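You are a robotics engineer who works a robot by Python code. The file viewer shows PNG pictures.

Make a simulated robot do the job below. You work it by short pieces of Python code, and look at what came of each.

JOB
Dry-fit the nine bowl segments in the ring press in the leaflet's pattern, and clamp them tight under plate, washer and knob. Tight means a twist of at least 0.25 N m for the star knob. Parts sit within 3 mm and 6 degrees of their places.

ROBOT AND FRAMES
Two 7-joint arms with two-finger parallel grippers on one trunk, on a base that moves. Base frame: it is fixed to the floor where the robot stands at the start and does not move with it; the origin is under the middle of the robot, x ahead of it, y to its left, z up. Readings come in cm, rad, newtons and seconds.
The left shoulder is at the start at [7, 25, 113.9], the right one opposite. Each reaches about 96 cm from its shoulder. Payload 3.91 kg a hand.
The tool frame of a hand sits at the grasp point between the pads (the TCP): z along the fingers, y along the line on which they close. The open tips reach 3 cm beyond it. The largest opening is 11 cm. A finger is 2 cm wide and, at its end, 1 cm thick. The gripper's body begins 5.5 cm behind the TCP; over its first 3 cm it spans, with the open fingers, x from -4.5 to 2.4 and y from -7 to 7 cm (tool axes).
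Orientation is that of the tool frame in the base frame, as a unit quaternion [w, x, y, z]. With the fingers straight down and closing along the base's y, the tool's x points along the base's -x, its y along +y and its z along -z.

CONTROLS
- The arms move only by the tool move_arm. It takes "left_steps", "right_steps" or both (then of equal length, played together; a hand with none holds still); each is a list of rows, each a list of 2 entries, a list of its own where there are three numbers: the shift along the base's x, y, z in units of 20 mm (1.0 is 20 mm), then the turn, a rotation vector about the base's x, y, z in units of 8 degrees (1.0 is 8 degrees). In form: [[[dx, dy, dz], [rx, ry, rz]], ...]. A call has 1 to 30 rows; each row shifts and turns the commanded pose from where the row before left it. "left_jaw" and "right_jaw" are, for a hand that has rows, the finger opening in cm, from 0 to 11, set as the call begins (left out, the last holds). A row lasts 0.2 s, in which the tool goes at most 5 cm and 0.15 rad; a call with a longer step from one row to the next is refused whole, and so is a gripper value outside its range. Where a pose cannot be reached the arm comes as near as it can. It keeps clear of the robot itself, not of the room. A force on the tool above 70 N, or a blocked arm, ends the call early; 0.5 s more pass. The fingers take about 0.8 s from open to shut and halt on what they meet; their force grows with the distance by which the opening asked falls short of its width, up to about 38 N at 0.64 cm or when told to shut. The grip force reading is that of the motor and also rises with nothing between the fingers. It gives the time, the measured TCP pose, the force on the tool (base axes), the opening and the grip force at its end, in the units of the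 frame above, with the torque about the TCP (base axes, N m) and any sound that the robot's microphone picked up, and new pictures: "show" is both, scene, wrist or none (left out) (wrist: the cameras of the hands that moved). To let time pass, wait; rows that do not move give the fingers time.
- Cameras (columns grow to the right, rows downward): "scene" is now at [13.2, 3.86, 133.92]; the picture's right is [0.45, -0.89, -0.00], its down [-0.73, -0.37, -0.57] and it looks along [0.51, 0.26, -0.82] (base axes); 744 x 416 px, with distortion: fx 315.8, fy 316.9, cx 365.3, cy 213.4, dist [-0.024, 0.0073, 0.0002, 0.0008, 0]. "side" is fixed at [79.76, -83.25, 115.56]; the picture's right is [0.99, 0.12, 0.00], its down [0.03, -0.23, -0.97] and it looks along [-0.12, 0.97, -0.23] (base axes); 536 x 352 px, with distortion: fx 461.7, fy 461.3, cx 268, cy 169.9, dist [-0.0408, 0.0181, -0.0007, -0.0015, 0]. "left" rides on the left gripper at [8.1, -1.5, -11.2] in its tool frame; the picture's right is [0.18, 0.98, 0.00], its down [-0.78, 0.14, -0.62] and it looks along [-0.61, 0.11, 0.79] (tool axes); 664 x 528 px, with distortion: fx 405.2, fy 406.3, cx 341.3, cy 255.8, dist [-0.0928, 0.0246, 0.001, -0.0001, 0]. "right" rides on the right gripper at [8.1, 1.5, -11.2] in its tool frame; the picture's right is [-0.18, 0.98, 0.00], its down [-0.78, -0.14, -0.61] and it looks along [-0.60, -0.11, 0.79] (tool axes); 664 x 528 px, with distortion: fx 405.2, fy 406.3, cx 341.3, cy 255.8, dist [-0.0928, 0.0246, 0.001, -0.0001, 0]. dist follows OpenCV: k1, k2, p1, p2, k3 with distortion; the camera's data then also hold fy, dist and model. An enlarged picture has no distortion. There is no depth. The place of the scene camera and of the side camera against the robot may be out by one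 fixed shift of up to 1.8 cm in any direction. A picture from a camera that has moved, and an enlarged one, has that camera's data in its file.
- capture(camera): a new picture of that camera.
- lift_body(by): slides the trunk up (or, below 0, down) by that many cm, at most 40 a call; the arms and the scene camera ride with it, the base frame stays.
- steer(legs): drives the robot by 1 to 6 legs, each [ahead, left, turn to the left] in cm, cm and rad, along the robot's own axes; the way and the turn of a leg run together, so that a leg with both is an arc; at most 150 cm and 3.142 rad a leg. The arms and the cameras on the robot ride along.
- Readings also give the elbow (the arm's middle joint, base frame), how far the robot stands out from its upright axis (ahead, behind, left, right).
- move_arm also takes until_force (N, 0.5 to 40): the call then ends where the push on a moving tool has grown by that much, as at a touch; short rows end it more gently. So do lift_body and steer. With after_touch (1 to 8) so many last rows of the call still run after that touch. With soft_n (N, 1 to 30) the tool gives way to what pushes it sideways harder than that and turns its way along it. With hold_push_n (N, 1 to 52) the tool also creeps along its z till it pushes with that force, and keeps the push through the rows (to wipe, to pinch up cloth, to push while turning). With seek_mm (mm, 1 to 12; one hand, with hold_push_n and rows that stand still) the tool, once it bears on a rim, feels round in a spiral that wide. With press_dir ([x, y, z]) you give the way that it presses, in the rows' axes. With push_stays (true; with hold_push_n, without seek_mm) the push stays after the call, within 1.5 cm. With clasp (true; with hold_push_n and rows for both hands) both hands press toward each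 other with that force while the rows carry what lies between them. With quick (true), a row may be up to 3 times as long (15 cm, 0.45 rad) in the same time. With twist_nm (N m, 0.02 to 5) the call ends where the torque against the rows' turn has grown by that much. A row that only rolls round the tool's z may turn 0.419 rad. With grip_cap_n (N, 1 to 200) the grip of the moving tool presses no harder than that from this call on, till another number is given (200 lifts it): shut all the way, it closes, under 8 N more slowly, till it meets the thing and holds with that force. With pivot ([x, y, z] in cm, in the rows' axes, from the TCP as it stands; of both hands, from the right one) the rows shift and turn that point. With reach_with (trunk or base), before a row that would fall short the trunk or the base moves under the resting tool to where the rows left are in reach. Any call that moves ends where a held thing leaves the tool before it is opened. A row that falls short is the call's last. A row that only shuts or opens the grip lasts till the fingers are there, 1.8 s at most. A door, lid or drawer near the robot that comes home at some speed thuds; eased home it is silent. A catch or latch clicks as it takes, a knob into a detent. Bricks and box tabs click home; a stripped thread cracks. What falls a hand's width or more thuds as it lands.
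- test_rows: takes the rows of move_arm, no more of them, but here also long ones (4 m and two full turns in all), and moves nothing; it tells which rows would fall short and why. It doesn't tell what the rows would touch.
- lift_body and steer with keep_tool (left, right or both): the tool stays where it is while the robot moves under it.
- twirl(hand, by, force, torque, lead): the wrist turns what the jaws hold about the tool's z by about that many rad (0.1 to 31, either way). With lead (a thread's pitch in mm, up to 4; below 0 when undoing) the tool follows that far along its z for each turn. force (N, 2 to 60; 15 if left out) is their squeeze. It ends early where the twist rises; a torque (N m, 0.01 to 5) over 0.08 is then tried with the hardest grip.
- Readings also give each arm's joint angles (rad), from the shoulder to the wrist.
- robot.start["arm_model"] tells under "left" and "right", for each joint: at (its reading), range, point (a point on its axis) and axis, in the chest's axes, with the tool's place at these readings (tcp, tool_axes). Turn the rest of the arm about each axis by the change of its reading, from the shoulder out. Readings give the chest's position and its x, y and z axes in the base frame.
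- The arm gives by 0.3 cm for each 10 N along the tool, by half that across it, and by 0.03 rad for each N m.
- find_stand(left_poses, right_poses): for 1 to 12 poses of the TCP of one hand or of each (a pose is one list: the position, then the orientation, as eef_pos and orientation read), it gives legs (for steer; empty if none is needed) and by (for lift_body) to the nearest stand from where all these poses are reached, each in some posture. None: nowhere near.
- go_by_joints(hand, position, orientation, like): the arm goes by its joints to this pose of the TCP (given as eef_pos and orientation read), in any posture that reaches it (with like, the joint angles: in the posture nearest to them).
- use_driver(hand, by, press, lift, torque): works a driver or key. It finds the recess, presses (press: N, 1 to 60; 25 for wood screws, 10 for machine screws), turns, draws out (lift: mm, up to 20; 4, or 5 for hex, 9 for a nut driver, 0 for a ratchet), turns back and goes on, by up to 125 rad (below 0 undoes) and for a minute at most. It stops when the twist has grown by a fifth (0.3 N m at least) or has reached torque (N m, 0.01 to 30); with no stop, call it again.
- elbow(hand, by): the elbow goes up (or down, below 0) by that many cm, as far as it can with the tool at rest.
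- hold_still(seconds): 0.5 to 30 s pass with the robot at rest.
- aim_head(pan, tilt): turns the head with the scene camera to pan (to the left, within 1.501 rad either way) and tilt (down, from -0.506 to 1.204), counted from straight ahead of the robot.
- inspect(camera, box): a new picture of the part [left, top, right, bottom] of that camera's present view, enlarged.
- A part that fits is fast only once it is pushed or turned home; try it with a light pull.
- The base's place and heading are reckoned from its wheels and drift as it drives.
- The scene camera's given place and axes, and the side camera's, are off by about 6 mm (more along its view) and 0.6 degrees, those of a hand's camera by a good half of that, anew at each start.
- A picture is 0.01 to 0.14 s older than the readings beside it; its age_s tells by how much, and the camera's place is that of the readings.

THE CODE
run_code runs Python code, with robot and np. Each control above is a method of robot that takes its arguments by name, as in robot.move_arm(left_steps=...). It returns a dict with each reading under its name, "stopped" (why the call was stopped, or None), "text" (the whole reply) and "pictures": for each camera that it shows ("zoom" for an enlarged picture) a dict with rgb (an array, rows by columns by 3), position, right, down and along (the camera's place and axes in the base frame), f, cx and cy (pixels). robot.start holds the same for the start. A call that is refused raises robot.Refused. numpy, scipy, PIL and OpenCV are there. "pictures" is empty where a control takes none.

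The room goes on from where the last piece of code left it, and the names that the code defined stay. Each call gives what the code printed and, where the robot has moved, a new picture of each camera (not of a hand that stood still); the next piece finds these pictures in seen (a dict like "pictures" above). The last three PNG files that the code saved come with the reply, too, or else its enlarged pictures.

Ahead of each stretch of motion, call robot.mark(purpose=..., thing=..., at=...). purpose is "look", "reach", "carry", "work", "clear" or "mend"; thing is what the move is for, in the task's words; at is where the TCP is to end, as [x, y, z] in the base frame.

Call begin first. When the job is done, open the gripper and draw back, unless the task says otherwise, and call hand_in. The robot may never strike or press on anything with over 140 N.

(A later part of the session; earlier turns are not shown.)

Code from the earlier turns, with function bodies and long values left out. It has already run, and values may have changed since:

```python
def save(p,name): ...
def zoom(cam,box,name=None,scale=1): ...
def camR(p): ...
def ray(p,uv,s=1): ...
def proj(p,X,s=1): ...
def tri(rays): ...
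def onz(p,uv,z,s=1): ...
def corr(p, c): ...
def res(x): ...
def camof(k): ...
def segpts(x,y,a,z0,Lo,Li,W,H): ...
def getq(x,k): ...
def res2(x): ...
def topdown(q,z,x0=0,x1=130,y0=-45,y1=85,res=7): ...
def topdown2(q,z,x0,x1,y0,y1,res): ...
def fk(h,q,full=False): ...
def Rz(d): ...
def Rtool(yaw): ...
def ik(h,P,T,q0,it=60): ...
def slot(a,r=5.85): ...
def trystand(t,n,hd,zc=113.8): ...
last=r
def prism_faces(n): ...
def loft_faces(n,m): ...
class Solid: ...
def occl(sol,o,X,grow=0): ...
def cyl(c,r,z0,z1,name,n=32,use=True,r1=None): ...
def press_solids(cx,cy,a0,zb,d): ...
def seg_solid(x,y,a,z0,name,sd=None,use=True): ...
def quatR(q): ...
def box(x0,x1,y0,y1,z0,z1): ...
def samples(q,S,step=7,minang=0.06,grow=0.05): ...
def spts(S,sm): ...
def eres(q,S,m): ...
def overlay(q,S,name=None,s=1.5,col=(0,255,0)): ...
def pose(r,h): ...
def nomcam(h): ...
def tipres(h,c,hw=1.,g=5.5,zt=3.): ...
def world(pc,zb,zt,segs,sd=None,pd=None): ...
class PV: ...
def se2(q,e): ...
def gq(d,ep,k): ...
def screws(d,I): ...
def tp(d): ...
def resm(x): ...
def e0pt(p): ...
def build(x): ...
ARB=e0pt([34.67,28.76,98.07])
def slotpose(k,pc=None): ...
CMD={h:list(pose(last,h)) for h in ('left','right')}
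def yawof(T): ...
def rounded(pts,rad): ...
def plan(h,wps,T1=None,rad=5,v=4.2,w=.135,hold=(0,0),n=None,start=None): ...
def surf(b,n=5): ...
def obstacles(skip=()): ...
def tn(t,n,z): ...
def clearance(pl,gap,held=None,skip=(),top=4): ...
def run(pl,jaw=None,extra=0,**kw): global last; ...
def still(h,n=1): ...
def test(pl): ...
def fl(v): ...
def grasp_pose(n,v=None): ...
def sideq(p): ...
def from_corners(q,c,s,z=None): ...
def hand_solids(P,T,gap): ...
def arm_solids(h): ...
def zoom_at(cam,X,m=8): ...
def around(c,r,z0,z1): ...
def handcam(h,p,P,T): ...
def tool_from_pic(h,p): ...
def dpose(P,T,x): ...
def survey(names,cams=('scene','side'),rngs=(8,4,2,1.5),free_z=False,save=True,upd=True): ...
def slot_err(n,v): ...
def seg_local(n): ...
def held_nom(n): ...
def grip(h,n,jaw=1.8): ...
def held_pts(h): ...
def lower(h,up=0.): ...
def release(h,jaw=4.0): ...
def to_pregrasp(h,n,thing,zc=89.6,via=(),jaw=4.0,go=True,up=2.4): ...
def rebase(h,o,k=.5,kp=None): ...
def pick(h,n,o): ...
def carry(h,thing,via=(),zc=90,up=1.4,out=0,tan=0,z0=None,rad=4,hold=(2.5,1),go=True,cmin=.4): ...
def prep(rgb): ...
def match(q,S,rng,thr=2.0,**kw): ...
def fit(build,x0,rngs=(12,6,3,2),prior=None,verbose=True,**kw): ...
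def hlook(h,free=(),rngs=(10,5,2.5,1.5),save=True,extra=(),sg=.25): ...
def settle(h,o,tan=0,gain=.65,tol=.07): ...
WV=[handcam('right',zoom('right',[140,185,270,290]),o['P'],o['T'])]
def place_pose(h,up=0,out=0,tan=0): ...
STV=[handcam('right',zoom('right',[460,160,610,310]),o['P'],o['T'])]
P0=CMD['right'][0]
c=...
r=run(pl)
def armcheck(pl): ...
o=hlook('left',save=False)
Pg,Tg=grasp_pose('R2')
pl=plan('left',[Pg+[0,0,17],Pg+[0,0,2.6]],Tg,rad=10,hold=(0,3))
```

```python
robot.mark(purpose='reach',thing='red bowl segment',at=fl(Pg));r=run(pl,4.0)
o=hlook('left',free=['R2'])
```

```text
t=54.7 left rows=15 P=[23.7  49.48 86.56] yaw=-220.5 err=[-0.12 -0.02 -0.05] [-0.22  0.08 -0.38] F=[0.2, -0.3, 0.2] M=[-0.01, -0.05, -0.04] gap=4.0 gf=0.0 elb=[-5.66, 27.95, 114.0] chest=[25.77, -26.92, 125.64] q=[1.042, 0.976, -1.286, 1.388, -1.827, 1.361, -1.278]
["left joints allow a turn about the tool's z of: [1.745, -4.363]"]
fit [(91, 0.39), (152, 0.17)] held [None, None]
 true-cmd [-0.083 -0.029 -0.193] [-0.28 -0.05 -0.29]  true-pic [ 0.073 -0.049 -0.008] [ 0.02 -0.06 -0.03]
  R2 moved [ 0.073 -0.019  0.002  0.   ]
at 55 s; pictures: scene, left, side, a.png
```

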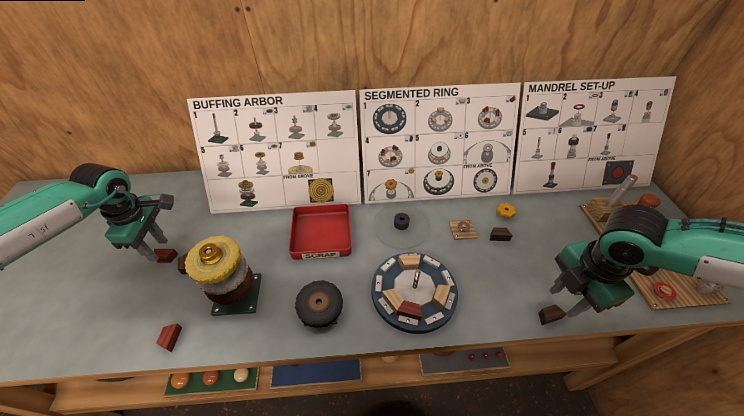

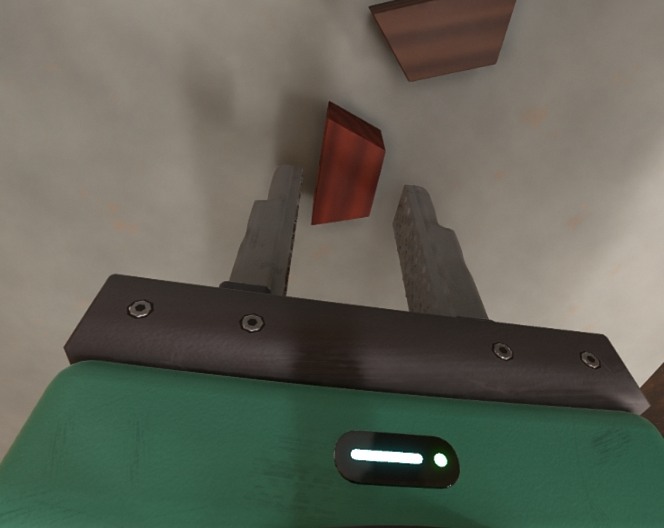

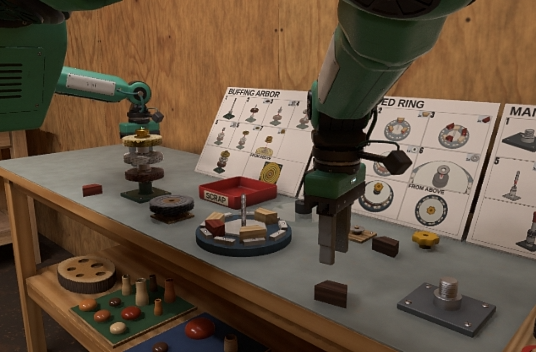

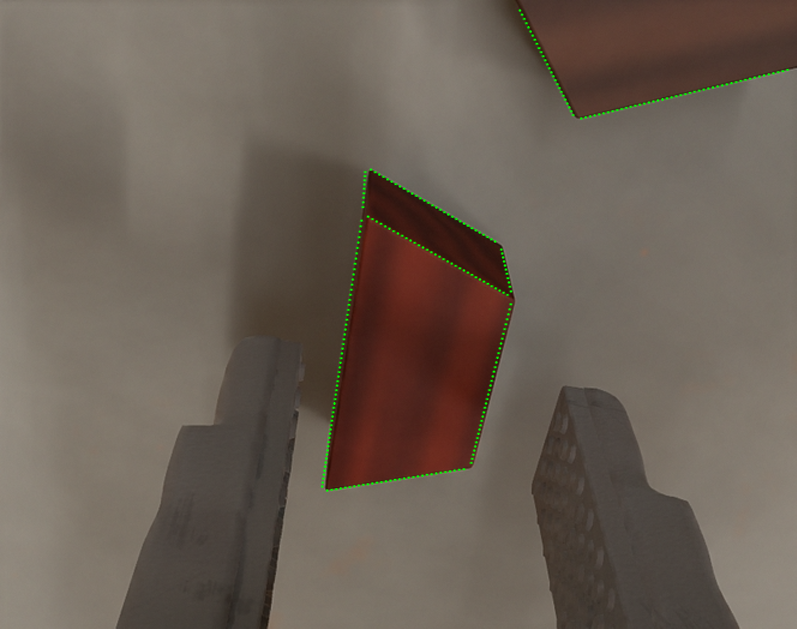

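```python
def samples(q,S,step=7,minang=0.08,grow=0.05):
    o=np.array(q['position']);H,W=q['rgb'].shape[:2];out=[]
    for si,s in enumerate(S):
        if not s.use: continue
        if ((s.V-o)@q['along']).min()<3: continue
        uvs=proj(q,s.V)
        if uvs[:,0].max()<0 or uvs[:,1].max()<0 or uvs[:,0].min()>W or uvs[:,1].min()>H: continue
        N,D=s.planes();fr=(N@o-D)/np.linalg.norm(o-s.V.mean(0))
        for (a,b),fs in s.edges().items():
            if max(fr[fs])<0 or 0<min(fr[fs])<minang: continue
            if s.smooth and b-a==s.smooth and min(fr[fs])>0: continue
            L=np.linalg.norm(uvs[a]-uvs[b]);n=min(int(L/step),60)
            if s.smooth and b-a!=s.smooth: ts=[.5]
            elif L<14: continue
            else: ts=np.linspace(5/L,1-5/L,max(n,1))
            out+=[(si,a,b,t) for t in ts]
    if not out: return np.zeros((0,4))
    out=np.array(out);X=spts(S,out)[0];uv=proj(q,X)
    ok=(uv[:,0]>5)&(uv[:,1]>5)&(uv[:,0]<W-6)&(uv[:,1]<H-6)
    for si,s in enumerate(S):
        if not getattr(s,'ghost',False): ok&=~(occl(s,o,X,grow if s.use else 2*grow)&(out[:,0]!=si))
    return out[ok]
o=hlook('left',free=['R2'],save=False)
pick('left','R2',o);TAN=.02
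carry('left','red bowl segment',z0=106,via=[[45,28.5,106]],zc=94,rad=10,tan=.6,hold=(10,4),go=False);armcheck(carry.pl);print(len(carry.pl['rows']),carry.pl['P'][-6:])
```

```text
fit [(92, 0.25), (159, 0.07)] held [None, None]
 true-cmd [-0.028 -0.015 -0.056] [-0.3   0.13 -0.27]  true-pic [ 0.128 -0.035  0.129] [ 0.01  0.12 -0.01]
  R2 moved [-0.06   0.003 -0.002  0.   ] 
t=55.7 left rows=3 P=[23.85 49.45 83.98] yaw=-220.0 err=[ 0.01 -0.03 -0.03] [0.4  0.1  0.14] F=[0.7, 0.4, -0.1] M=[-0.01, 0.02, 0.0] gap=4.0 gf=0.1 elb=[-5.23, 28.16, 112.95] chest=[25.77, -26.92, 125.64] q=[1.011, 0.956, -1.299, 1.36, -1.85, 1.314, -1.271]
["left joints allow a turn about the tool's z of: [1.745, -4.363]"]
t=56.3 left rows=1 P=[23.86 49.45 84.02] yaw=-219.9 err=[ 0.02 -0.03  0.01] [ 0.11 -0.04  0.25] F=[0.2, 0.3, 0.3] M=[-0.02, -0.03, 0.04] gap=2.48 gf=27.1 elb=[-5.23, 28.16, 112.95] chest=[25.77, -26.92, 125.64] q=[1.011, 0.956, -1.297, 1.358, -1.845, 1.316, -1.276]
['left_mean force: [-0.21, -0.28, 0.26]', 'right_mean force: [-0.47, 0.12, 0.22]', "left joints allow a turn about the tool's z of: [1.745, -4.363]"]
[(0.54, 'stop2'), (0.54, 'stop3'), (0.63, 'L3'), (0.82, 'hub'), (1.12, 'stop1'), (1.4, 'base')]
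every row is in reach
NOT RUN
arm axis to arbor min 9.0, elbow z min 106.8, ik err 0.000 q end [ 1.07  0.05 -1.46  1.44 -2.07  1.58  0.47] q min [ 1.01  0.05 -1.46  1.33 -2.07  1.32 -1.29] max [ 1.29  1.03 -1.19  1.8  -1.72  1.77  0.49]
24 [[57.271 15.846 98.059]
 [59.559 13.487 96.36 ]
 [61.639 11.342 94.189]
 [63.187  9.746 91.266]
 [63.55   9.372 88.593]
 [63.55   9.372 87.219]]
at 56 s; pictures: scene, left, side, 201_zoom.png
```

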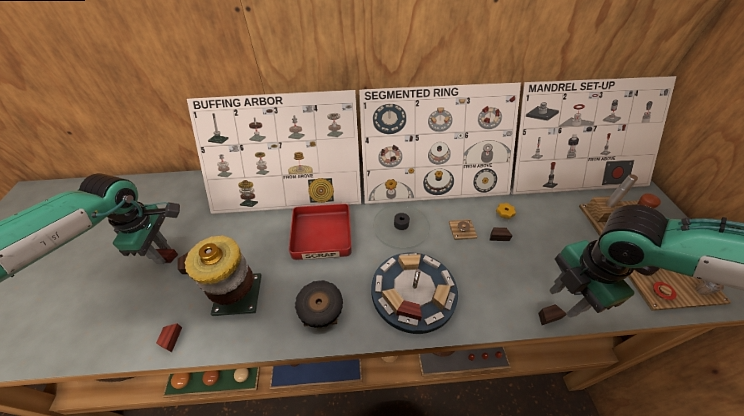

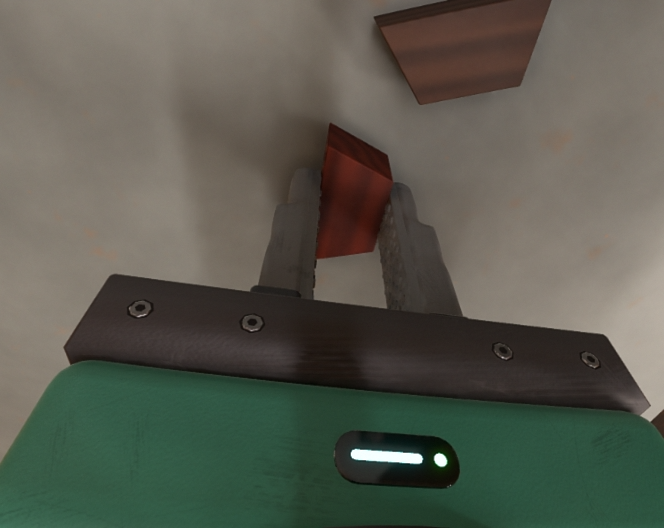

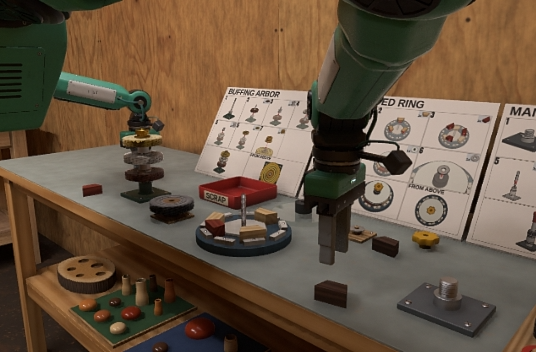

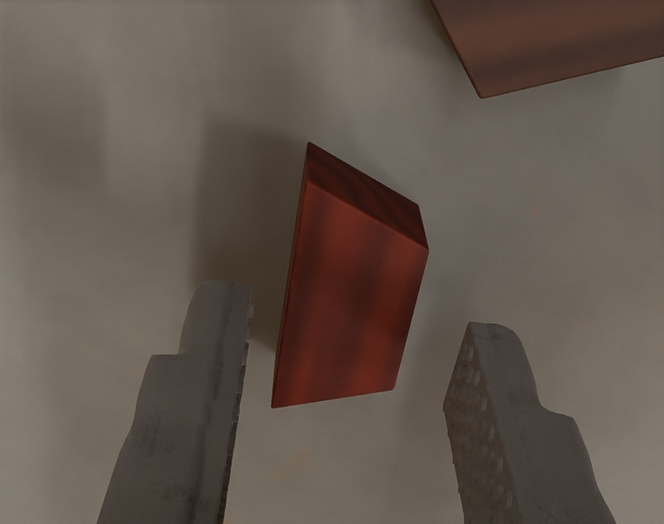

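```python
robot.mark(purpose='carry',thing='red bowl segment',at=fl(place_pose('left')[0]))
r=robot.elbow(hand='left',by=7);last=r;print(r['stopped'],r['left_elbow'],r['left_eef_pos'],r['left_contact_force'],r['left_joint angles'],r['left_finger_gap'])
o=hlook('left',save=False);rebase('left',o)
carry('left','red bowl segment',z0=106,via=[[45,28.5,106]],zc=95,rad=10,tan=.7,hold=(10,4),go=False);armcheck(carry.pl);print(clearance(carry.pl,2.5,held_pts('left'),top=30))
```

```text
None [-3.69, 30.25, 119.62] [23.84, 49.44, 84.02] [0.1, 0.0, 0.5] [1.349, 0.958, -1.829, 1.358, -1.611, 1.112, -1.241] 2.47
fit [(99, 0.29), (126, 0.15)] held [(36, 0.28), (81, 0.09)]
 true-cmd [ 0.019 -0.074  0.152] [ 0.06 -0.01  0.26]  true-pic [0.022 0.028 0.242] [ 0.02  0.04 -0.02]
 held [-0.063  0.016  4.187] [-0.2   0.04  0.21] | up [0.002 0.002 1.   ] slot err: rad 431.59 mm, tan 369.90 mm, z -16.98 mm, yaw -44.73 deg
[(0.54, 'stop2'), (0.54, 'stop3'), (0.73, 'L3'), (0.82, 'hub'), (1.19, 'stop1'), (1.4, 'base')]
every row is in reach
NOT RUN
arm axis to arbor min 17.1, elbow z min 117.6, ik err 0.000 q end [ 1.38  0.03 -1.85  1.45 -1.73  1.27  0.59] q min [ 1.34  0.03 -1.85  1.34 -1.73  1.11 -1.25] max [ 1.68  1.04 -1.72  1.81 -1.52  1.49  0.6 ]
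[(0.54, 'stop2'), (0.54, 'stop3'), (0.73, 'L3'), (0.82, 'hub'), (1.19, 'stop1'), (1.4, 'base'), (2.22, 'stud'), (2.34, 'D3'), (2.39, 'L2'), (2.79, 'arbor'), (3.43, 'stop4'), (4.46, 'stop0'), (4.5, 'R1'), (6.97, 'L1'), (7.24, 'wheel'), (7.5, 'stop5'), (7.68, 'tray'), (8.75, 'stop8'), (9.37, 'plate'), (10.11, 'stop6'), (10.49, 'stop7'), (11.04, 'leaflet'), (12.34, 'R3'), (13.7, 'D2'), (15.35, 'washer'), (23.58, 'knob'), (23.77, 'D1'), (35.98, 'mandrel'), (40.5, 'tools')]
at 58 s; pictures: scene, side, 208_zoom.png
```

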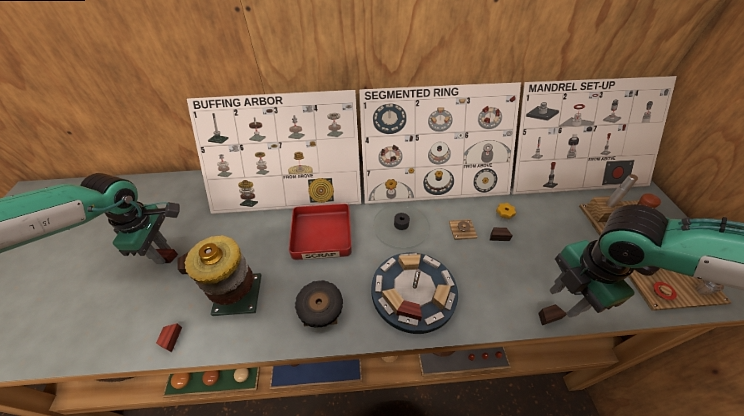

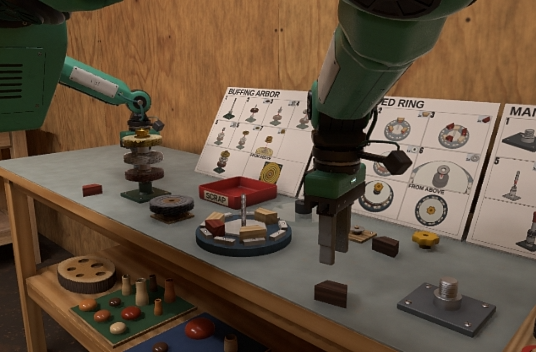

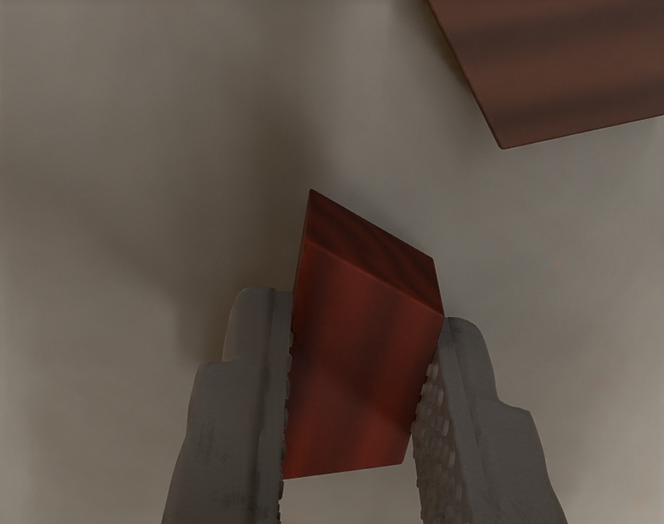

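```python
r=carry('left','red bowl segment',z0=107,via=[[45,29.5,107]],zc=95,rad=10,tan=.7,up=1.6,hold=(10,4))
if r: o=hlook('left',extra=('side',),rngs=(14,8,4,2,1.5))
```

```text
[(0.73, 'L3'), (0.74, 'stop2'), (0.74, 'stop3'), (1.02, 'hub'), (1.2, 'stop1'), (1.6, 'base')]
every row is in reach
t=63.7 left rows=24 P=[63.36  9.41 87.43] yaw=-175.0 err=[-0.15  0.04 -0.03] [0.25 0.31 0.18] F=[0.2, -0.6, -0.8] M=[-0.01, 0.01, 0.02] gap=2.47 gf=37.4 elb=[31.53, 24.72, 118.14] chest=[25.97, -27.09, 125.68] q=[1.393, 0.033, -1.857, 1.473, -1.733, 1.274, 0.607]
["left joints allow a turn about the tool's z of: [3.491, -2.443]"]
fit [(412, 0.23), (387, 0.19), (481, 0.17)] held [(36, 0.31), (81, 0.26), (72, 0.22)]
 true-cmd [-0.149 -0.02  -0.012] [0.01 0.47 0.11]  true-pic [-0.117 -0.047  0.058] [-0.21  0.09  0.06]
 held [-0.059  0.015  4.187] [-0.21  0.2   0.1 ] | up [ 0.005 -0.     1.   ] slot err: rad -0.03 mm, tan 9.01 mm, z 15.89 mm, yaw 0.22 deg
at 64 s; pictures: scene, left, side, a.png, b.png
```

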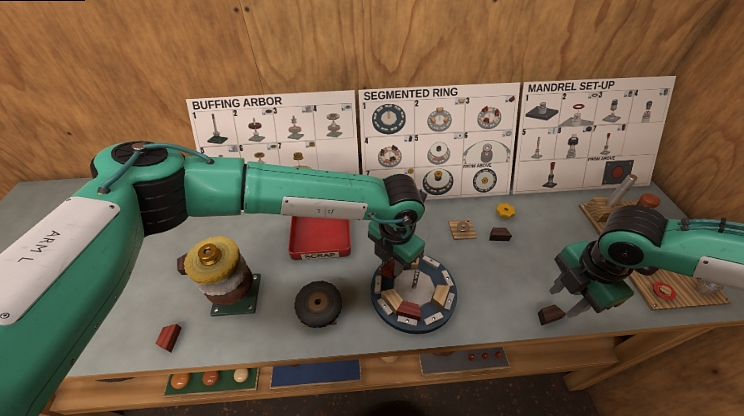

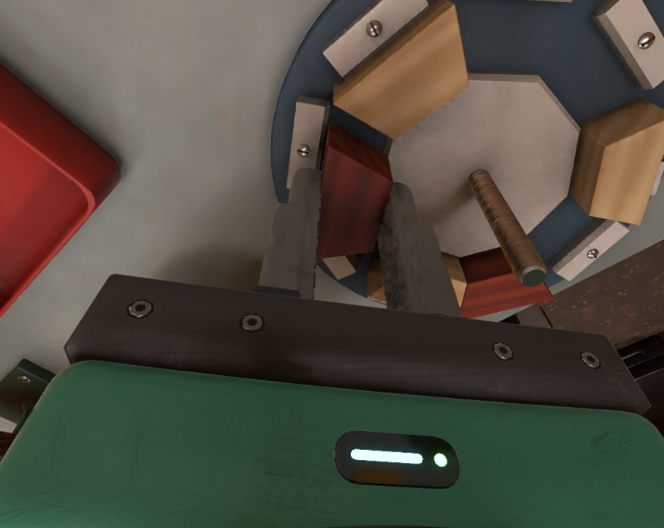

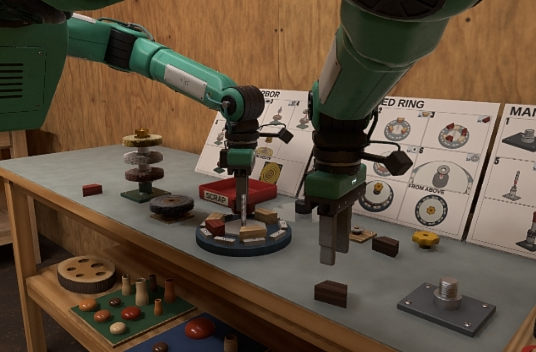

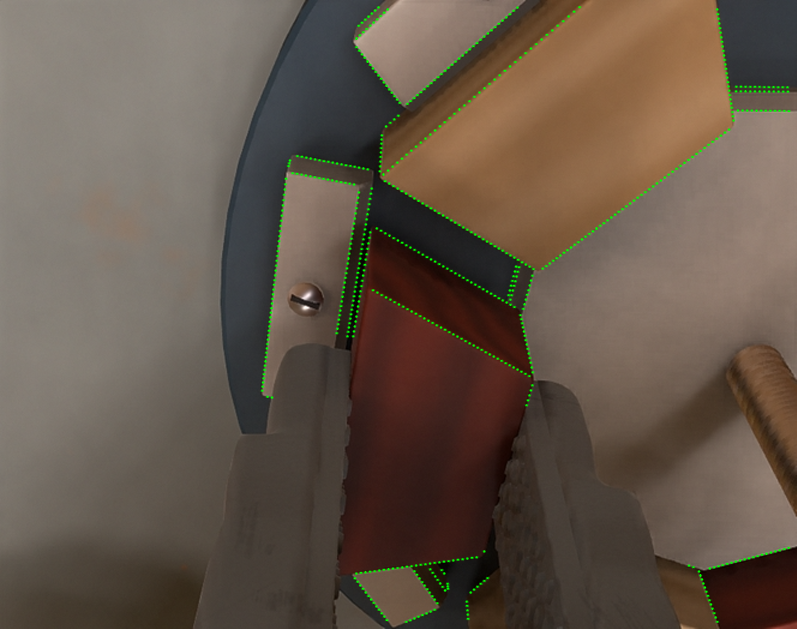

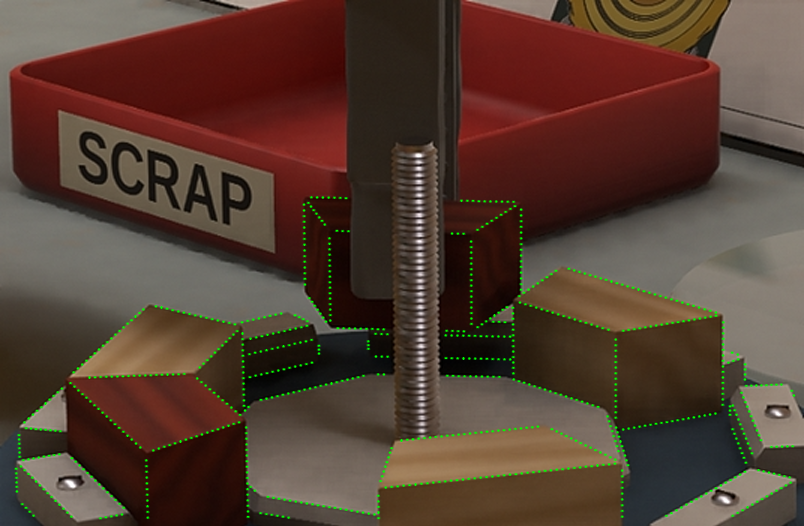

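```python
STV.append(handcam('left',zoom('left',[440,155,590,305]),o['P'],o['T']))
TAN=.04
rebase('left',o);r=lower('left',-.03);o=hlook('left',free=['L3'],extra=('side',))
```

```text
t=65.4 left rows=7 P=[64.14  9.44 85.9 ] yaw=-175.0 err=[-0.06  0.02  0.08] [0.25 0.15 0.29] F=[-0.3, 0.2, -0.4] M=[-0.04, 0.02, 0.01] gap=2.47 gf=37.7 elb=[32.13, 24.18, 117.06] chest=[25.97, -27.1, 125.69] q=[1.368, 0.01, -1.866, 1.419, -1.742, 1.257, 0.585]
["left joints allow a turn about the tool's z of: [3.491, -2.443]"]
fit [(428, 0.22), (357, 0.18), (534, 0.22)] held [(18, 0.18), (42, 0.2), (48, 0.32)]
 true-cmd [-0.025  0.053  0.036] [-0.04  0.23  0.23]  true-pic [-0.043  0.02  -0.002] [-0.15  0.12 -0.01]
  L3 moved [-0.005  0.002  0.003  0.   ] slot err: rad 0.45 mm, tan 0.40 mm, z -0.10 mm, yaw 0.27 deg
 held [-0.055  0.007  4.172] [-0.04  0.07  0.15] | up [ 0.006 -0.002  1.   ] slot err: rad 0.61 mm, tan 0.73 mm, z 0.21 mm, yaw 0.18 deg
at 65 s; pictures: scene, left, side, a.png, b.png
```

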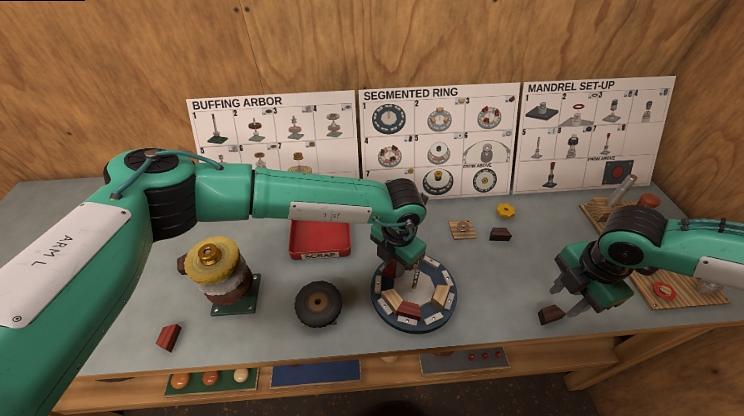

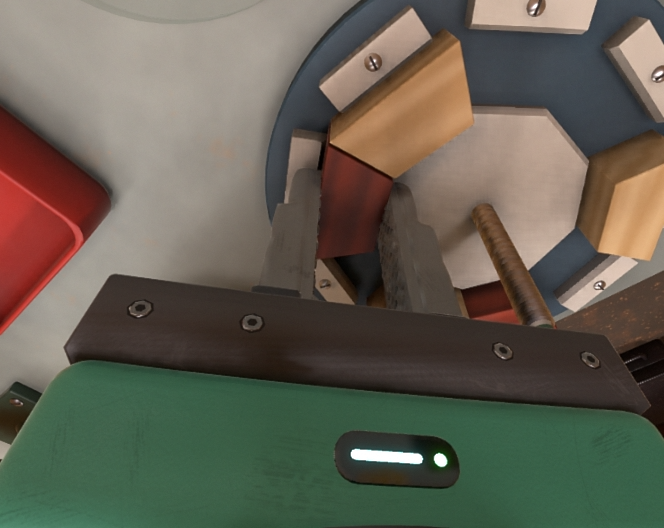

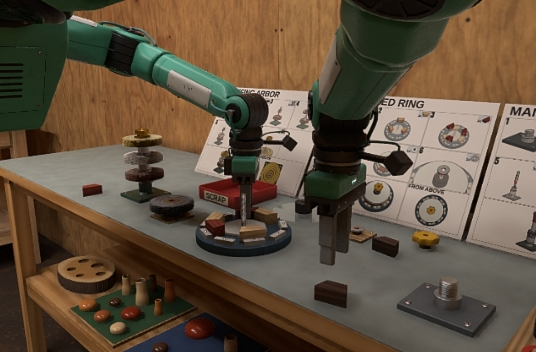

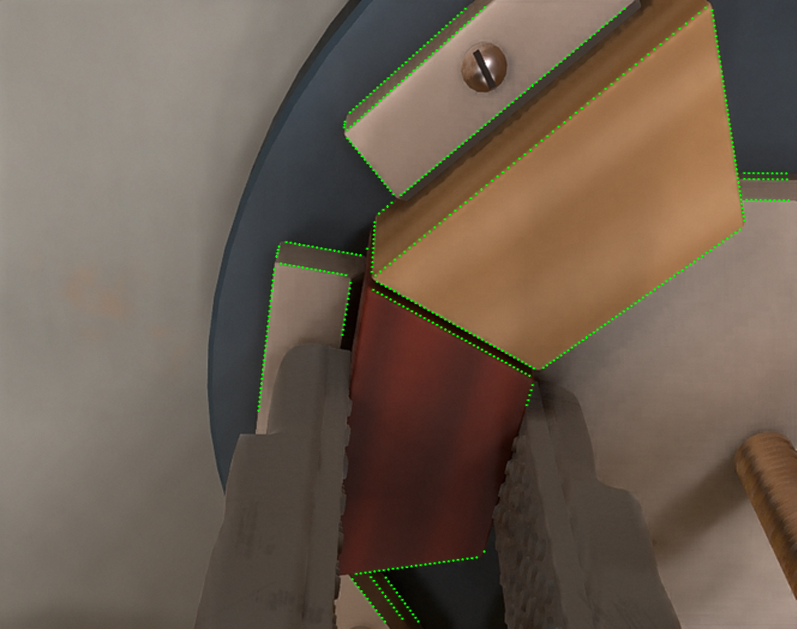

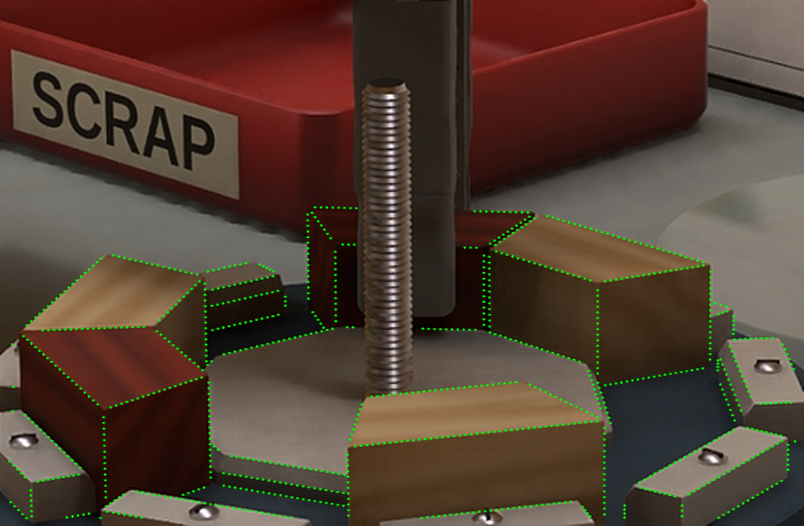

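```python
robot.mark(purpose='clear',thing='red bowl segment',at=fl(CMD['left'][0]+[0,0,3]))
r=release('left')
survey(['R3'],save=False,upd=False)
Pg,Tg=grasp_pose('R3');P0=CMD['left'][0]
pl=plan('left',[[P0[0],P0[1],96],[45,16,106],[Pg[0]-.5,Pg[1],106],Pg+[0,0,2.6]],Tg,rad=8,hold=(4,10));c=dict((n,v) for v,n in clearance(pl,4.0,top=30));print(c);armcheck(pl)
t=robot.test_rows(left_steps=pl['rows'])['text'];print(t,len(pl['rows']))
if c['arbor']>2 and min(c.values())>.45 and t.startswith('every'):
    robot.mark(purpose='reach',thing='red bowl segment',at=fl(Pg));r=run(pl,4.0)
    survey(['L1','L2','L3','R1','R2'],free_z=True,save=False);o=hlook('left')
```

```text
t=66.0 left rows=1 P=[64.13  9.47 85.88] yaw=-175.5 err=[-0.07  0.05  0.06] [ 0.25  0.15 -0.28] F=[0.1, 0.6, -0.8] M=[0.01, -0.04, 0.0] gap=3.99 gf=0.0 elb=[32.13, 24.18, 117.06] chest=[25.98, -27.09, 125.68] q=[1.368, 0.01, -1.868, 1.419, -1.742, 1.258, 0.576]
['left_mean force: [0.03, -0.01, -0.14]', 'right_mean force: [0.06, 0.13, -0.14]', "left joints allow a turn about the tool's z of: [3.491, -2.443]"]
fit [(145, 0.09), (133, 0.2)] held [None, None]
R3 [18.313 28.104 -0.739 79.855] moved [ 0.08 -0.14  0.  ] 0.0 
{'stop2': 0.68, 'R2': 0.7, 'hub': 0.95, 'L3': 0.99, 'R3': 1.4, 'stud': 1.48, 'base': 1.53, 'stop1': 2.3, 'stop3': 2.33, 'L2': 2.89, 'arbor': 3.49, 'R1': 4.7, 'stop0': 5.55, 'stop4': 5.61, 'L1': 6.02, 'stop8': 7.8, 'stop5': 7.85, 'tray': 8.06, 'plate': 8.32, 'wheel': 8.64, 'stop7': 9.45, 'stop6': 9.47, 'D3': 10.77, 'D2': 13.32, 'washer': 14.27, 'leaflet': 19.52, 'knob': 22.88, 'D1': 22.95, 'mandrel': 35.12, 'tools': 39.64}
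arm axis to arbor min 12.3, elbow z min 116.9, ik err 0.000 q end [ 1.42  1.26 -2.    2.09 -1.93  1.1  -2.36] q min [ 1.36  0.01 -2.    1.4  -1.93  1.1  -2.41] max [ 1.73  1.38 -1.74  2.27 -1.54  1.49  0.57]
every row is in reach 25
t=72.1 left rows=25 P=[18.29 28.3  86.54] yaw=47.5 err=[ 0.06  0.05 -0.07] [-0.15  0.06 -0.11] F=[0.3, 0.8, 0.1] M=[-0.02, -0.03, 0.02] gap=3.99 gf=0.1 elb=[-14.84, 25.03, 122.68] chest=[25.68, -26.86, 125.55] q=[1.421, 1.265, -2.004, 2.105, -1.929, 1.108, -2.349]
["left joints allow a turn about the tool's z of: [0.698, -5.411]"]
fit [(641, 0.08), (637, 0.13)] held [None, None]
L1 [67.124 -1.739  5.142 81.668] moved [ 0.  0. -0.] -0.0 slot err: rad -0.54 mm, tan 0.47 mm, z -0.00 mm, yaw -0.01 deg
L2 [58.799  4.069  3.049 81.67 ] moved [-0.  0. -0.] -0.0 slot err: rad -0.23 mm, tan 0.27 mm, z 0.02 mm, yaw 0.03 deg
L3 [68.053  8.415  0.958 81.658] moved [ 0.  0. -0.] -0.1 slot err: rad 0.47 mm, tan 0.37 mm, z -0.10 mm, yaw 0.21 deg
R1 [59.749  0.192  3.743 81.664] moved [-0. -0.  0.] -0.1 slot err: rad 0.44 mm, tan -0.23 mm, z -0.04 mm, yaw -0.22 deg
R2 [64.083  9.47   1.652 81.667] moved [-0.08  0.05 -0.  ] -0.0 slot err: rad 0.55 mm, tan 0.80 mm, z -0.02 mm, yaw -0.01 deg
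fit [(54, 0.31), (118, 0.06)] held [None, None]
 true-cmd [ 0.016 -0.013 -0.114] [-0.12  0.05 -0.2 ]  true-pic [-0.141  0.083  0.   ] [ 0.11  0.03 -0.04]
at 72 s; pictures: scene, left, side, a.png
```

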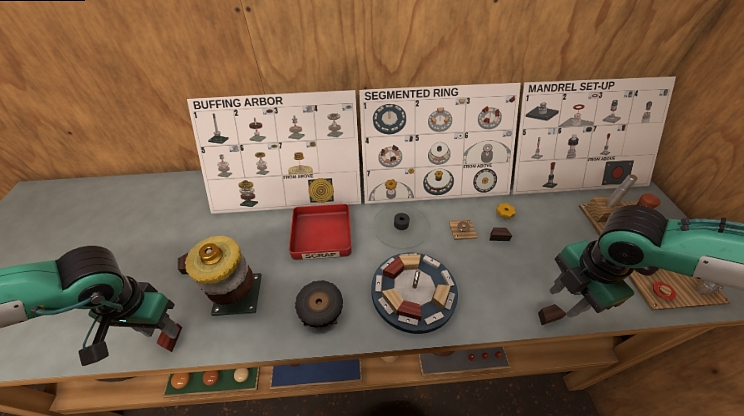

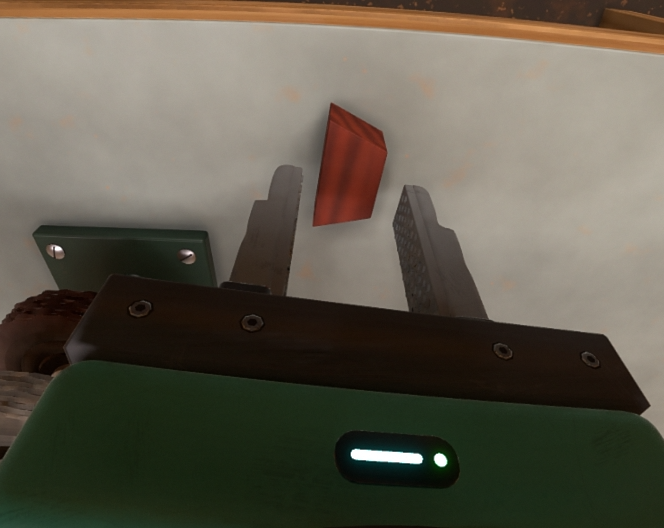

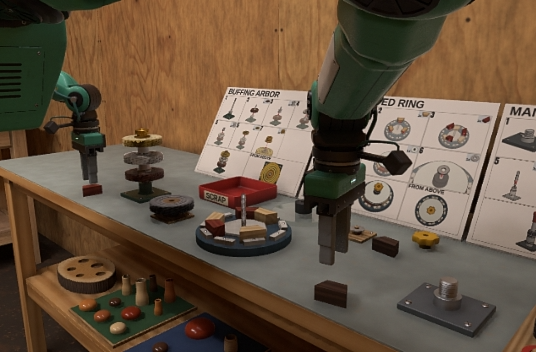

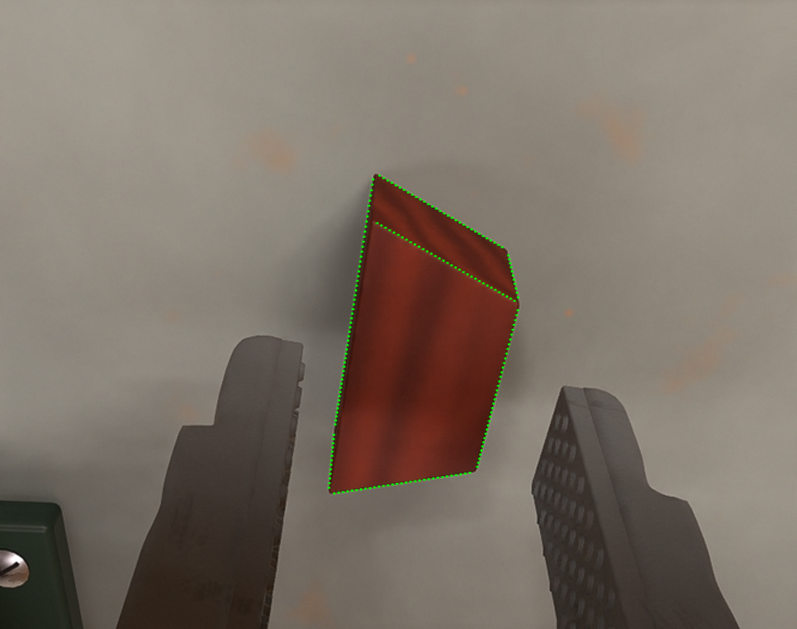

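```python
pick('left','R3',o)
def carry2(h,thing,**kw):
    carry(h,thing,go=False,**kw);pl=carry.pl;c=dict((n,v) for v,n in clearance(pl,2.5,held_pts(h),top=30));armcheck(pl);print({k:c[k] for k in ('arbor','stud')},len(pl['rows']),pl['P'][-5:])
    t=robot.test_rows(**{h+'_steps':pl['rows']})['text']
    if c['arbor']>2 and c['stud']>1.3 and min(c.values())>kw.get('cmin',.4) and t.startswith('every'):
        robot.mark(purpose='carry',thing=thing,at=fl(place_pose(h)[0]));return run(pl)
    print('REALLY NOT RUN')
r=carry2('left','red bowl segment',z0=106,via=[[40,14,106]],zc=98,rad=7,tan=.7,up=1.5,hold=(14,5))
if r: o=hlook('left',extra=('side',),rngs=(14,8,4,2,1.5))
```

```text
t=73.0 left rows=3 P=[18.29 28.2  83.97] yaw=47.5 err=[ 0.06 -0.05 -0.04] [-0.21 -0.09 -0.11] F=[-0.2, 0.4, 0.2] M=[-0.02, 0.01, -0.01] gap=3.99 gf=0.1 elb=[-13.98, 25.42, 121.93] chest=[25.69, -26.84, 125.55] q=[1.372, 1.237, -2.014, 2.066, -1.963, 1.061, -2.337]
["left joints allow a turn about the tool's z of: [0.698, -5.411]"]
t=73.9 left rows=1 P=[18.29 28.19 83.99] yaw=47.5 err=[ 0.06 -0.06 -0.02] [-0.3   0.12 -0.11] F=[1.5, 0.3, 0.4] M=[0.0, 0.03, 0.03] gap=2.47 gf=37.6 elb=[-13.33, 25.82, 122.11] chest=[25.68, -26.87, 125.56] q=[1.374, 1.236, -2.014, 2.066, -1.962, 1.063, -2.339]
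['left_mean force: [0.27, -0.07, 0.11]', 'right_mean force: [-0.16, -0.19, 0.02]', "left joints allow a turn about the tool's z of: [0.698, -5.411]"]
[(0.64, 'stop0'), (0.64, 'stop8'), (0.7, 'L1'), (0.92, 'hub'), (1.21, 'stop7'), (1.5, 'base')]
every row is in reach
NOT RUN
arm axis to arbor min 10.9, elbow z min 117.4, ik err 0.000 q end [ 1.37 -0.22 -1.87  1.23 -1.68  1.27 -1.48] q min [ 1.37 -0.22 -2.01  1.23 -1.96  1.06 -2.4 ] max [ 1.73  1.37 -1.73  2.31 -1.54  1.5  -1.42]
{'arbor': 3.31, 'stud': 2.18} 25 [[67.349  2.888 98.06 ]
 [69.538  1.999 95.177]
 [70.271  1.701 91.512]
 [70.288  1.694 88.717]
 [70.288  1.694 87.319]]
t=79.8 left rows=25 P=[70.31  1.65 87.5 ] yaw=64.6 err=[ 0.02 -0.04  0.18] [-0.    0.   -0.07] F=[-0.6, 0.3, 0.1] M=[-0.02, -0.02, 0.0] gap=2.47 gf=36.9 elb=[38.86, 17.94, 117.76] chest=[26.11, -26.99, 125.67] q=[1.379, -0.213, -1.868, 1.26, -1.681, 1.271, -1.468]
["left joints allow a turn about the tool's z of: [1.396, -4.538]"]
fit [(484, 0.22), (411, 0.19), (444, 0.19)] held [(35, 0.2), (79, 0.24), (45, 0.16)]
 true-cmd [-0.03  -0.169  0.083] [ 0.07  0.15 -0.14]  true-pic [-0.15  -0.142  0.095] [ 0.09  0.12 -0.  ]
 held [-0.056  0.001  4.251] [ 0.27 -0.3  -0.1 ] | up [-0.004 -0.004  1.   ] slot err: rad 0.32 mm, tan 6.30 mm, z 14.82 mm, yaw -0.04 deg
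at 80 s; pictures: scene, left, side, a.png, b.png
```

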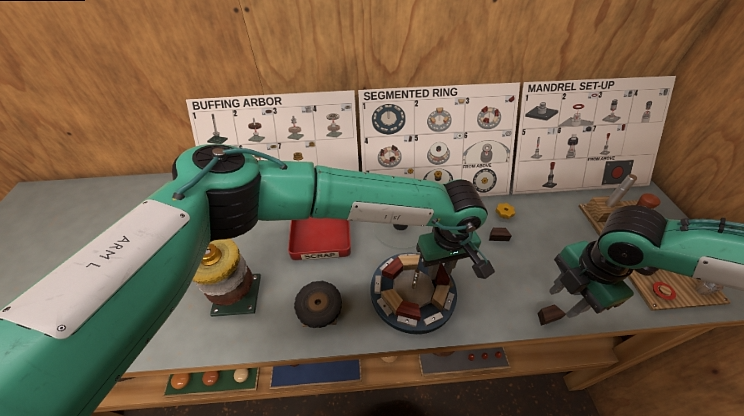

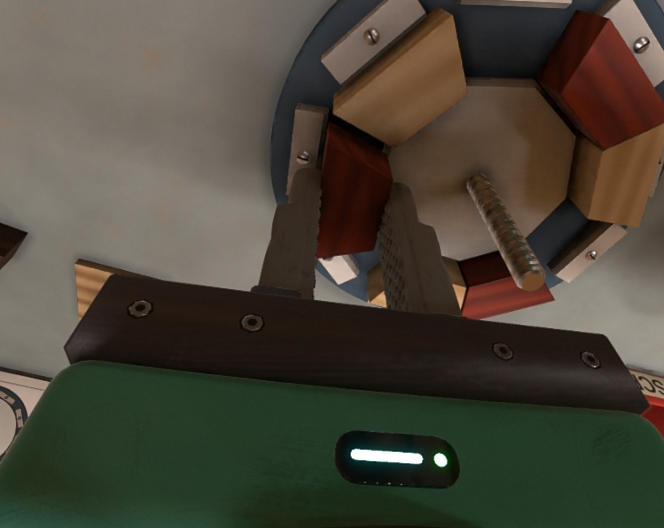

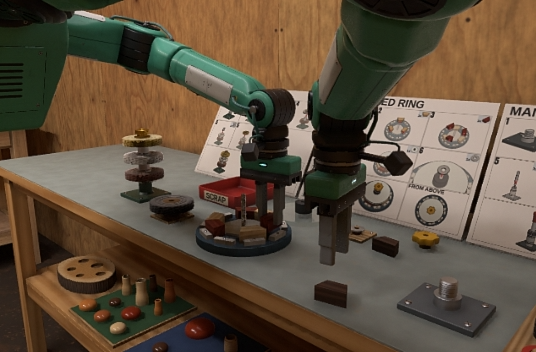

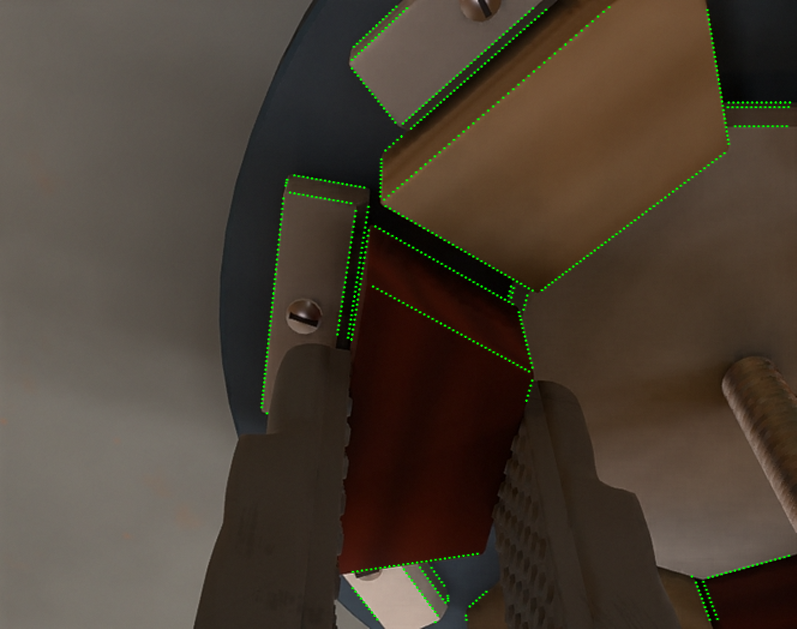

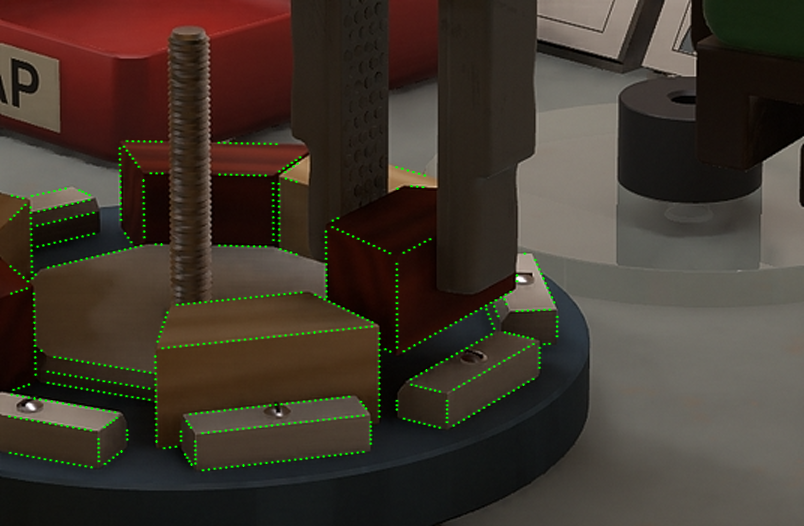

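```python
TAN=.02
rebase('left',o);r=lower('left',-.03);o=hlook('left',free=['L1'],extra=('side',))
```

```text
t=81.5 left rows=6 P=[70.04  1.04 85.96] yaw=64.6 err=[0.06 0.04 0.07] [-0.25  0.06  0.03] F=[0.0, -0.4, -1.2] M=[0.02, -0.05, -0.02] gap=2.47 gf=37.2 elb=[38.76, 17.83, 116.62] chest=[26.11, -26.99, 125.67] q=[1.354, -0.218, -1.883, 1.25, -1.689, 1.257, -1.466]
["left joints allow a turn about the tool's z of: [1.396, -4.538]"]
fit [(457, 0.25), (356, 0.16), (389, 0.24)] held [(23, 0.34), (35, 0.1), (23, 0.4)]
 true-cmd [-0.062 -0.034  0.007] [-0.13  0.17 -0.06]  true-pic [-0.175 -0.155  0.079] [0.14 0.15 0.04]
  L1 moved [-0.088 -0.11  -0.002 -0.002] slot err: rad 0.09 mm, tan -0.79 mm, z -0.02 mm, yaw -0.15 deg
 held [ 0.055 -0.002  4.223] [ 0.15 -0.05  0.04] | up [0.007 0.005 1.   ] slot err: rad -0.46 mm, tan -1.61 mm, z 0.06 mm, yaw -0.20 deg
at 82 s; pictures: scene, left, side, a.png, b.png
```

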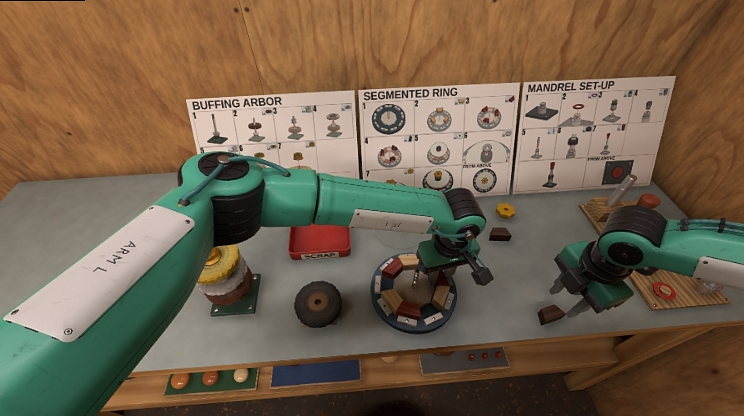

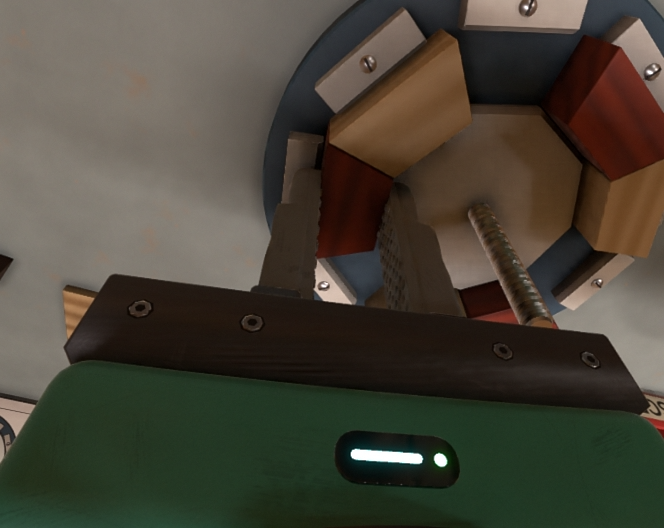

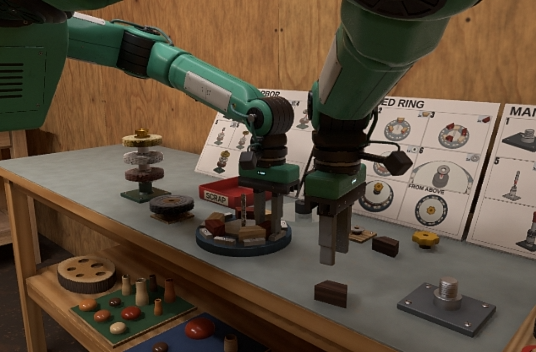

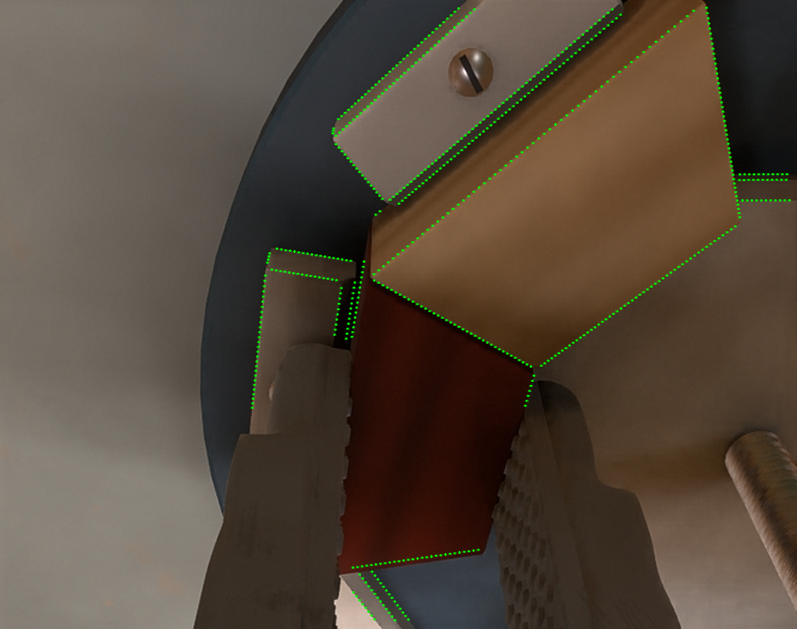

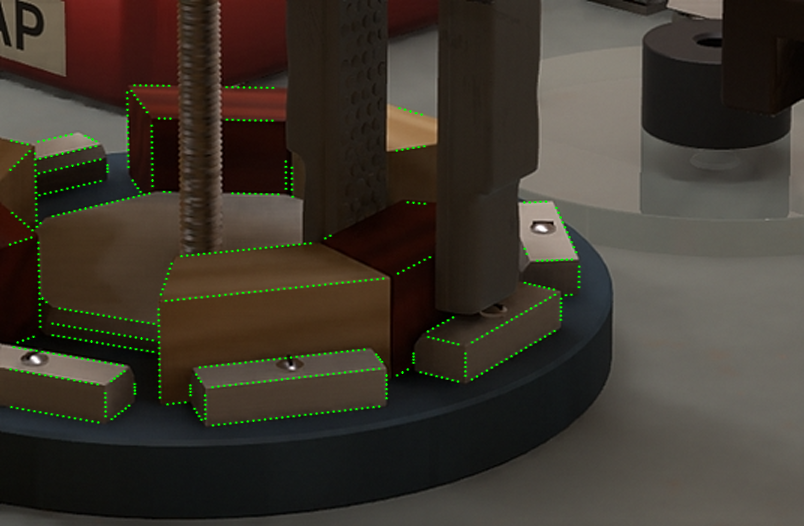

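```python
robot.mark(purpose='clear',thing='red bowl segment',at=fl(CMD['left'][0]+[0,0,3]))
r=release('left')
Pg,Tg=grasp_pose('D3');P0=CMD['left'][0]
pl=plan('left',[[P0[0],P0[1],98],[46,25,106],[Pg[0],Pg[1],106],Pg+[0,0,2.6]],Tg,rad=7,hold=(4,10));c=dict((n,v) for v,n in clearance(pl,4.0,top=30));print(c);armcheck(pl)
t=robot.test_rows(left_steps=pl['rows'])['text'];print(t,len(pl['rows']))
if c['arbor']>2 and min(c.values())>.45 and t.startswith('every'):
    robot.mark(purpose='reach',thing='dark bowl segment',at=fl(Pg));r=run(pl,4.0)
    survey(['L1','L2','L3','R1','R2','R3'],free_z=True,save=False);o=hlook('left')
```

```text
t=82.1 left rows=1 P=[70.03  1.06 85.97] yaw=64.6 err=[0.05 0.06 0.08] [-0.25  0.06  0.03] F=[0.1, -0.8, 1.1] M=[0.02, 0.01, -0.01] gap=3.97 gf=0.0 elb=[38.76, 17.83, 116.62] chest=[26.11, -26.99, 125.67] q=[1.354, -0.22, -1.883, 1.25, -1.688, 1.258, -1.468]
['left_mean force: [0.34, -0.15, -0.2]', 'right_mean force: [-0.08, 0.13, -0.29]', "left joints allow a turn about the tool's z of: [1.396, -4.538]"]
{'R3': 0.7, 'stop8': 0.72, 'L1': 0.97, 'hub': 1.03, 'D3': 1.4, 'stud': 1.51, 'arbor': 1.57, 'base': 1.59, 'stop7': 2.29, 'stop0': 2.34, 'L3': 2.92, 'R1': 4.7, 'R2': 4.71, 'stop6': 5.56, 'stop1': 5.6, 'L2': 6.09, 'stop5': 7.8, 'stop2': 7.84, 'D2': 9.52, 'stop3': 9.53, 'stop4': 9.53, 'washer': 10.93, 'plate': 12.3, 'wheel': 12.48, 'tray': 13.33, 'D1': 13.71, 'leaflet': 15.81, 'knob': 20.27, 'mandrel': 25.58, 'tools': 31.66}
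arm axis to arbor min 13.1, elbow z min 116.7, ik err 0.000 q end [ 1.41  0.97 -1.87  1.56 -1.66  1.14 -2.23] q min [ 1.35 -0.22 -1.89  1.24 -1.69  1.14 -2.23] max [ 1.69  1.05 -1.73  1.87 -1.51  1.47 -1.41]
every row is in reach 23
at 82 s; pictures: scene, left, side
```

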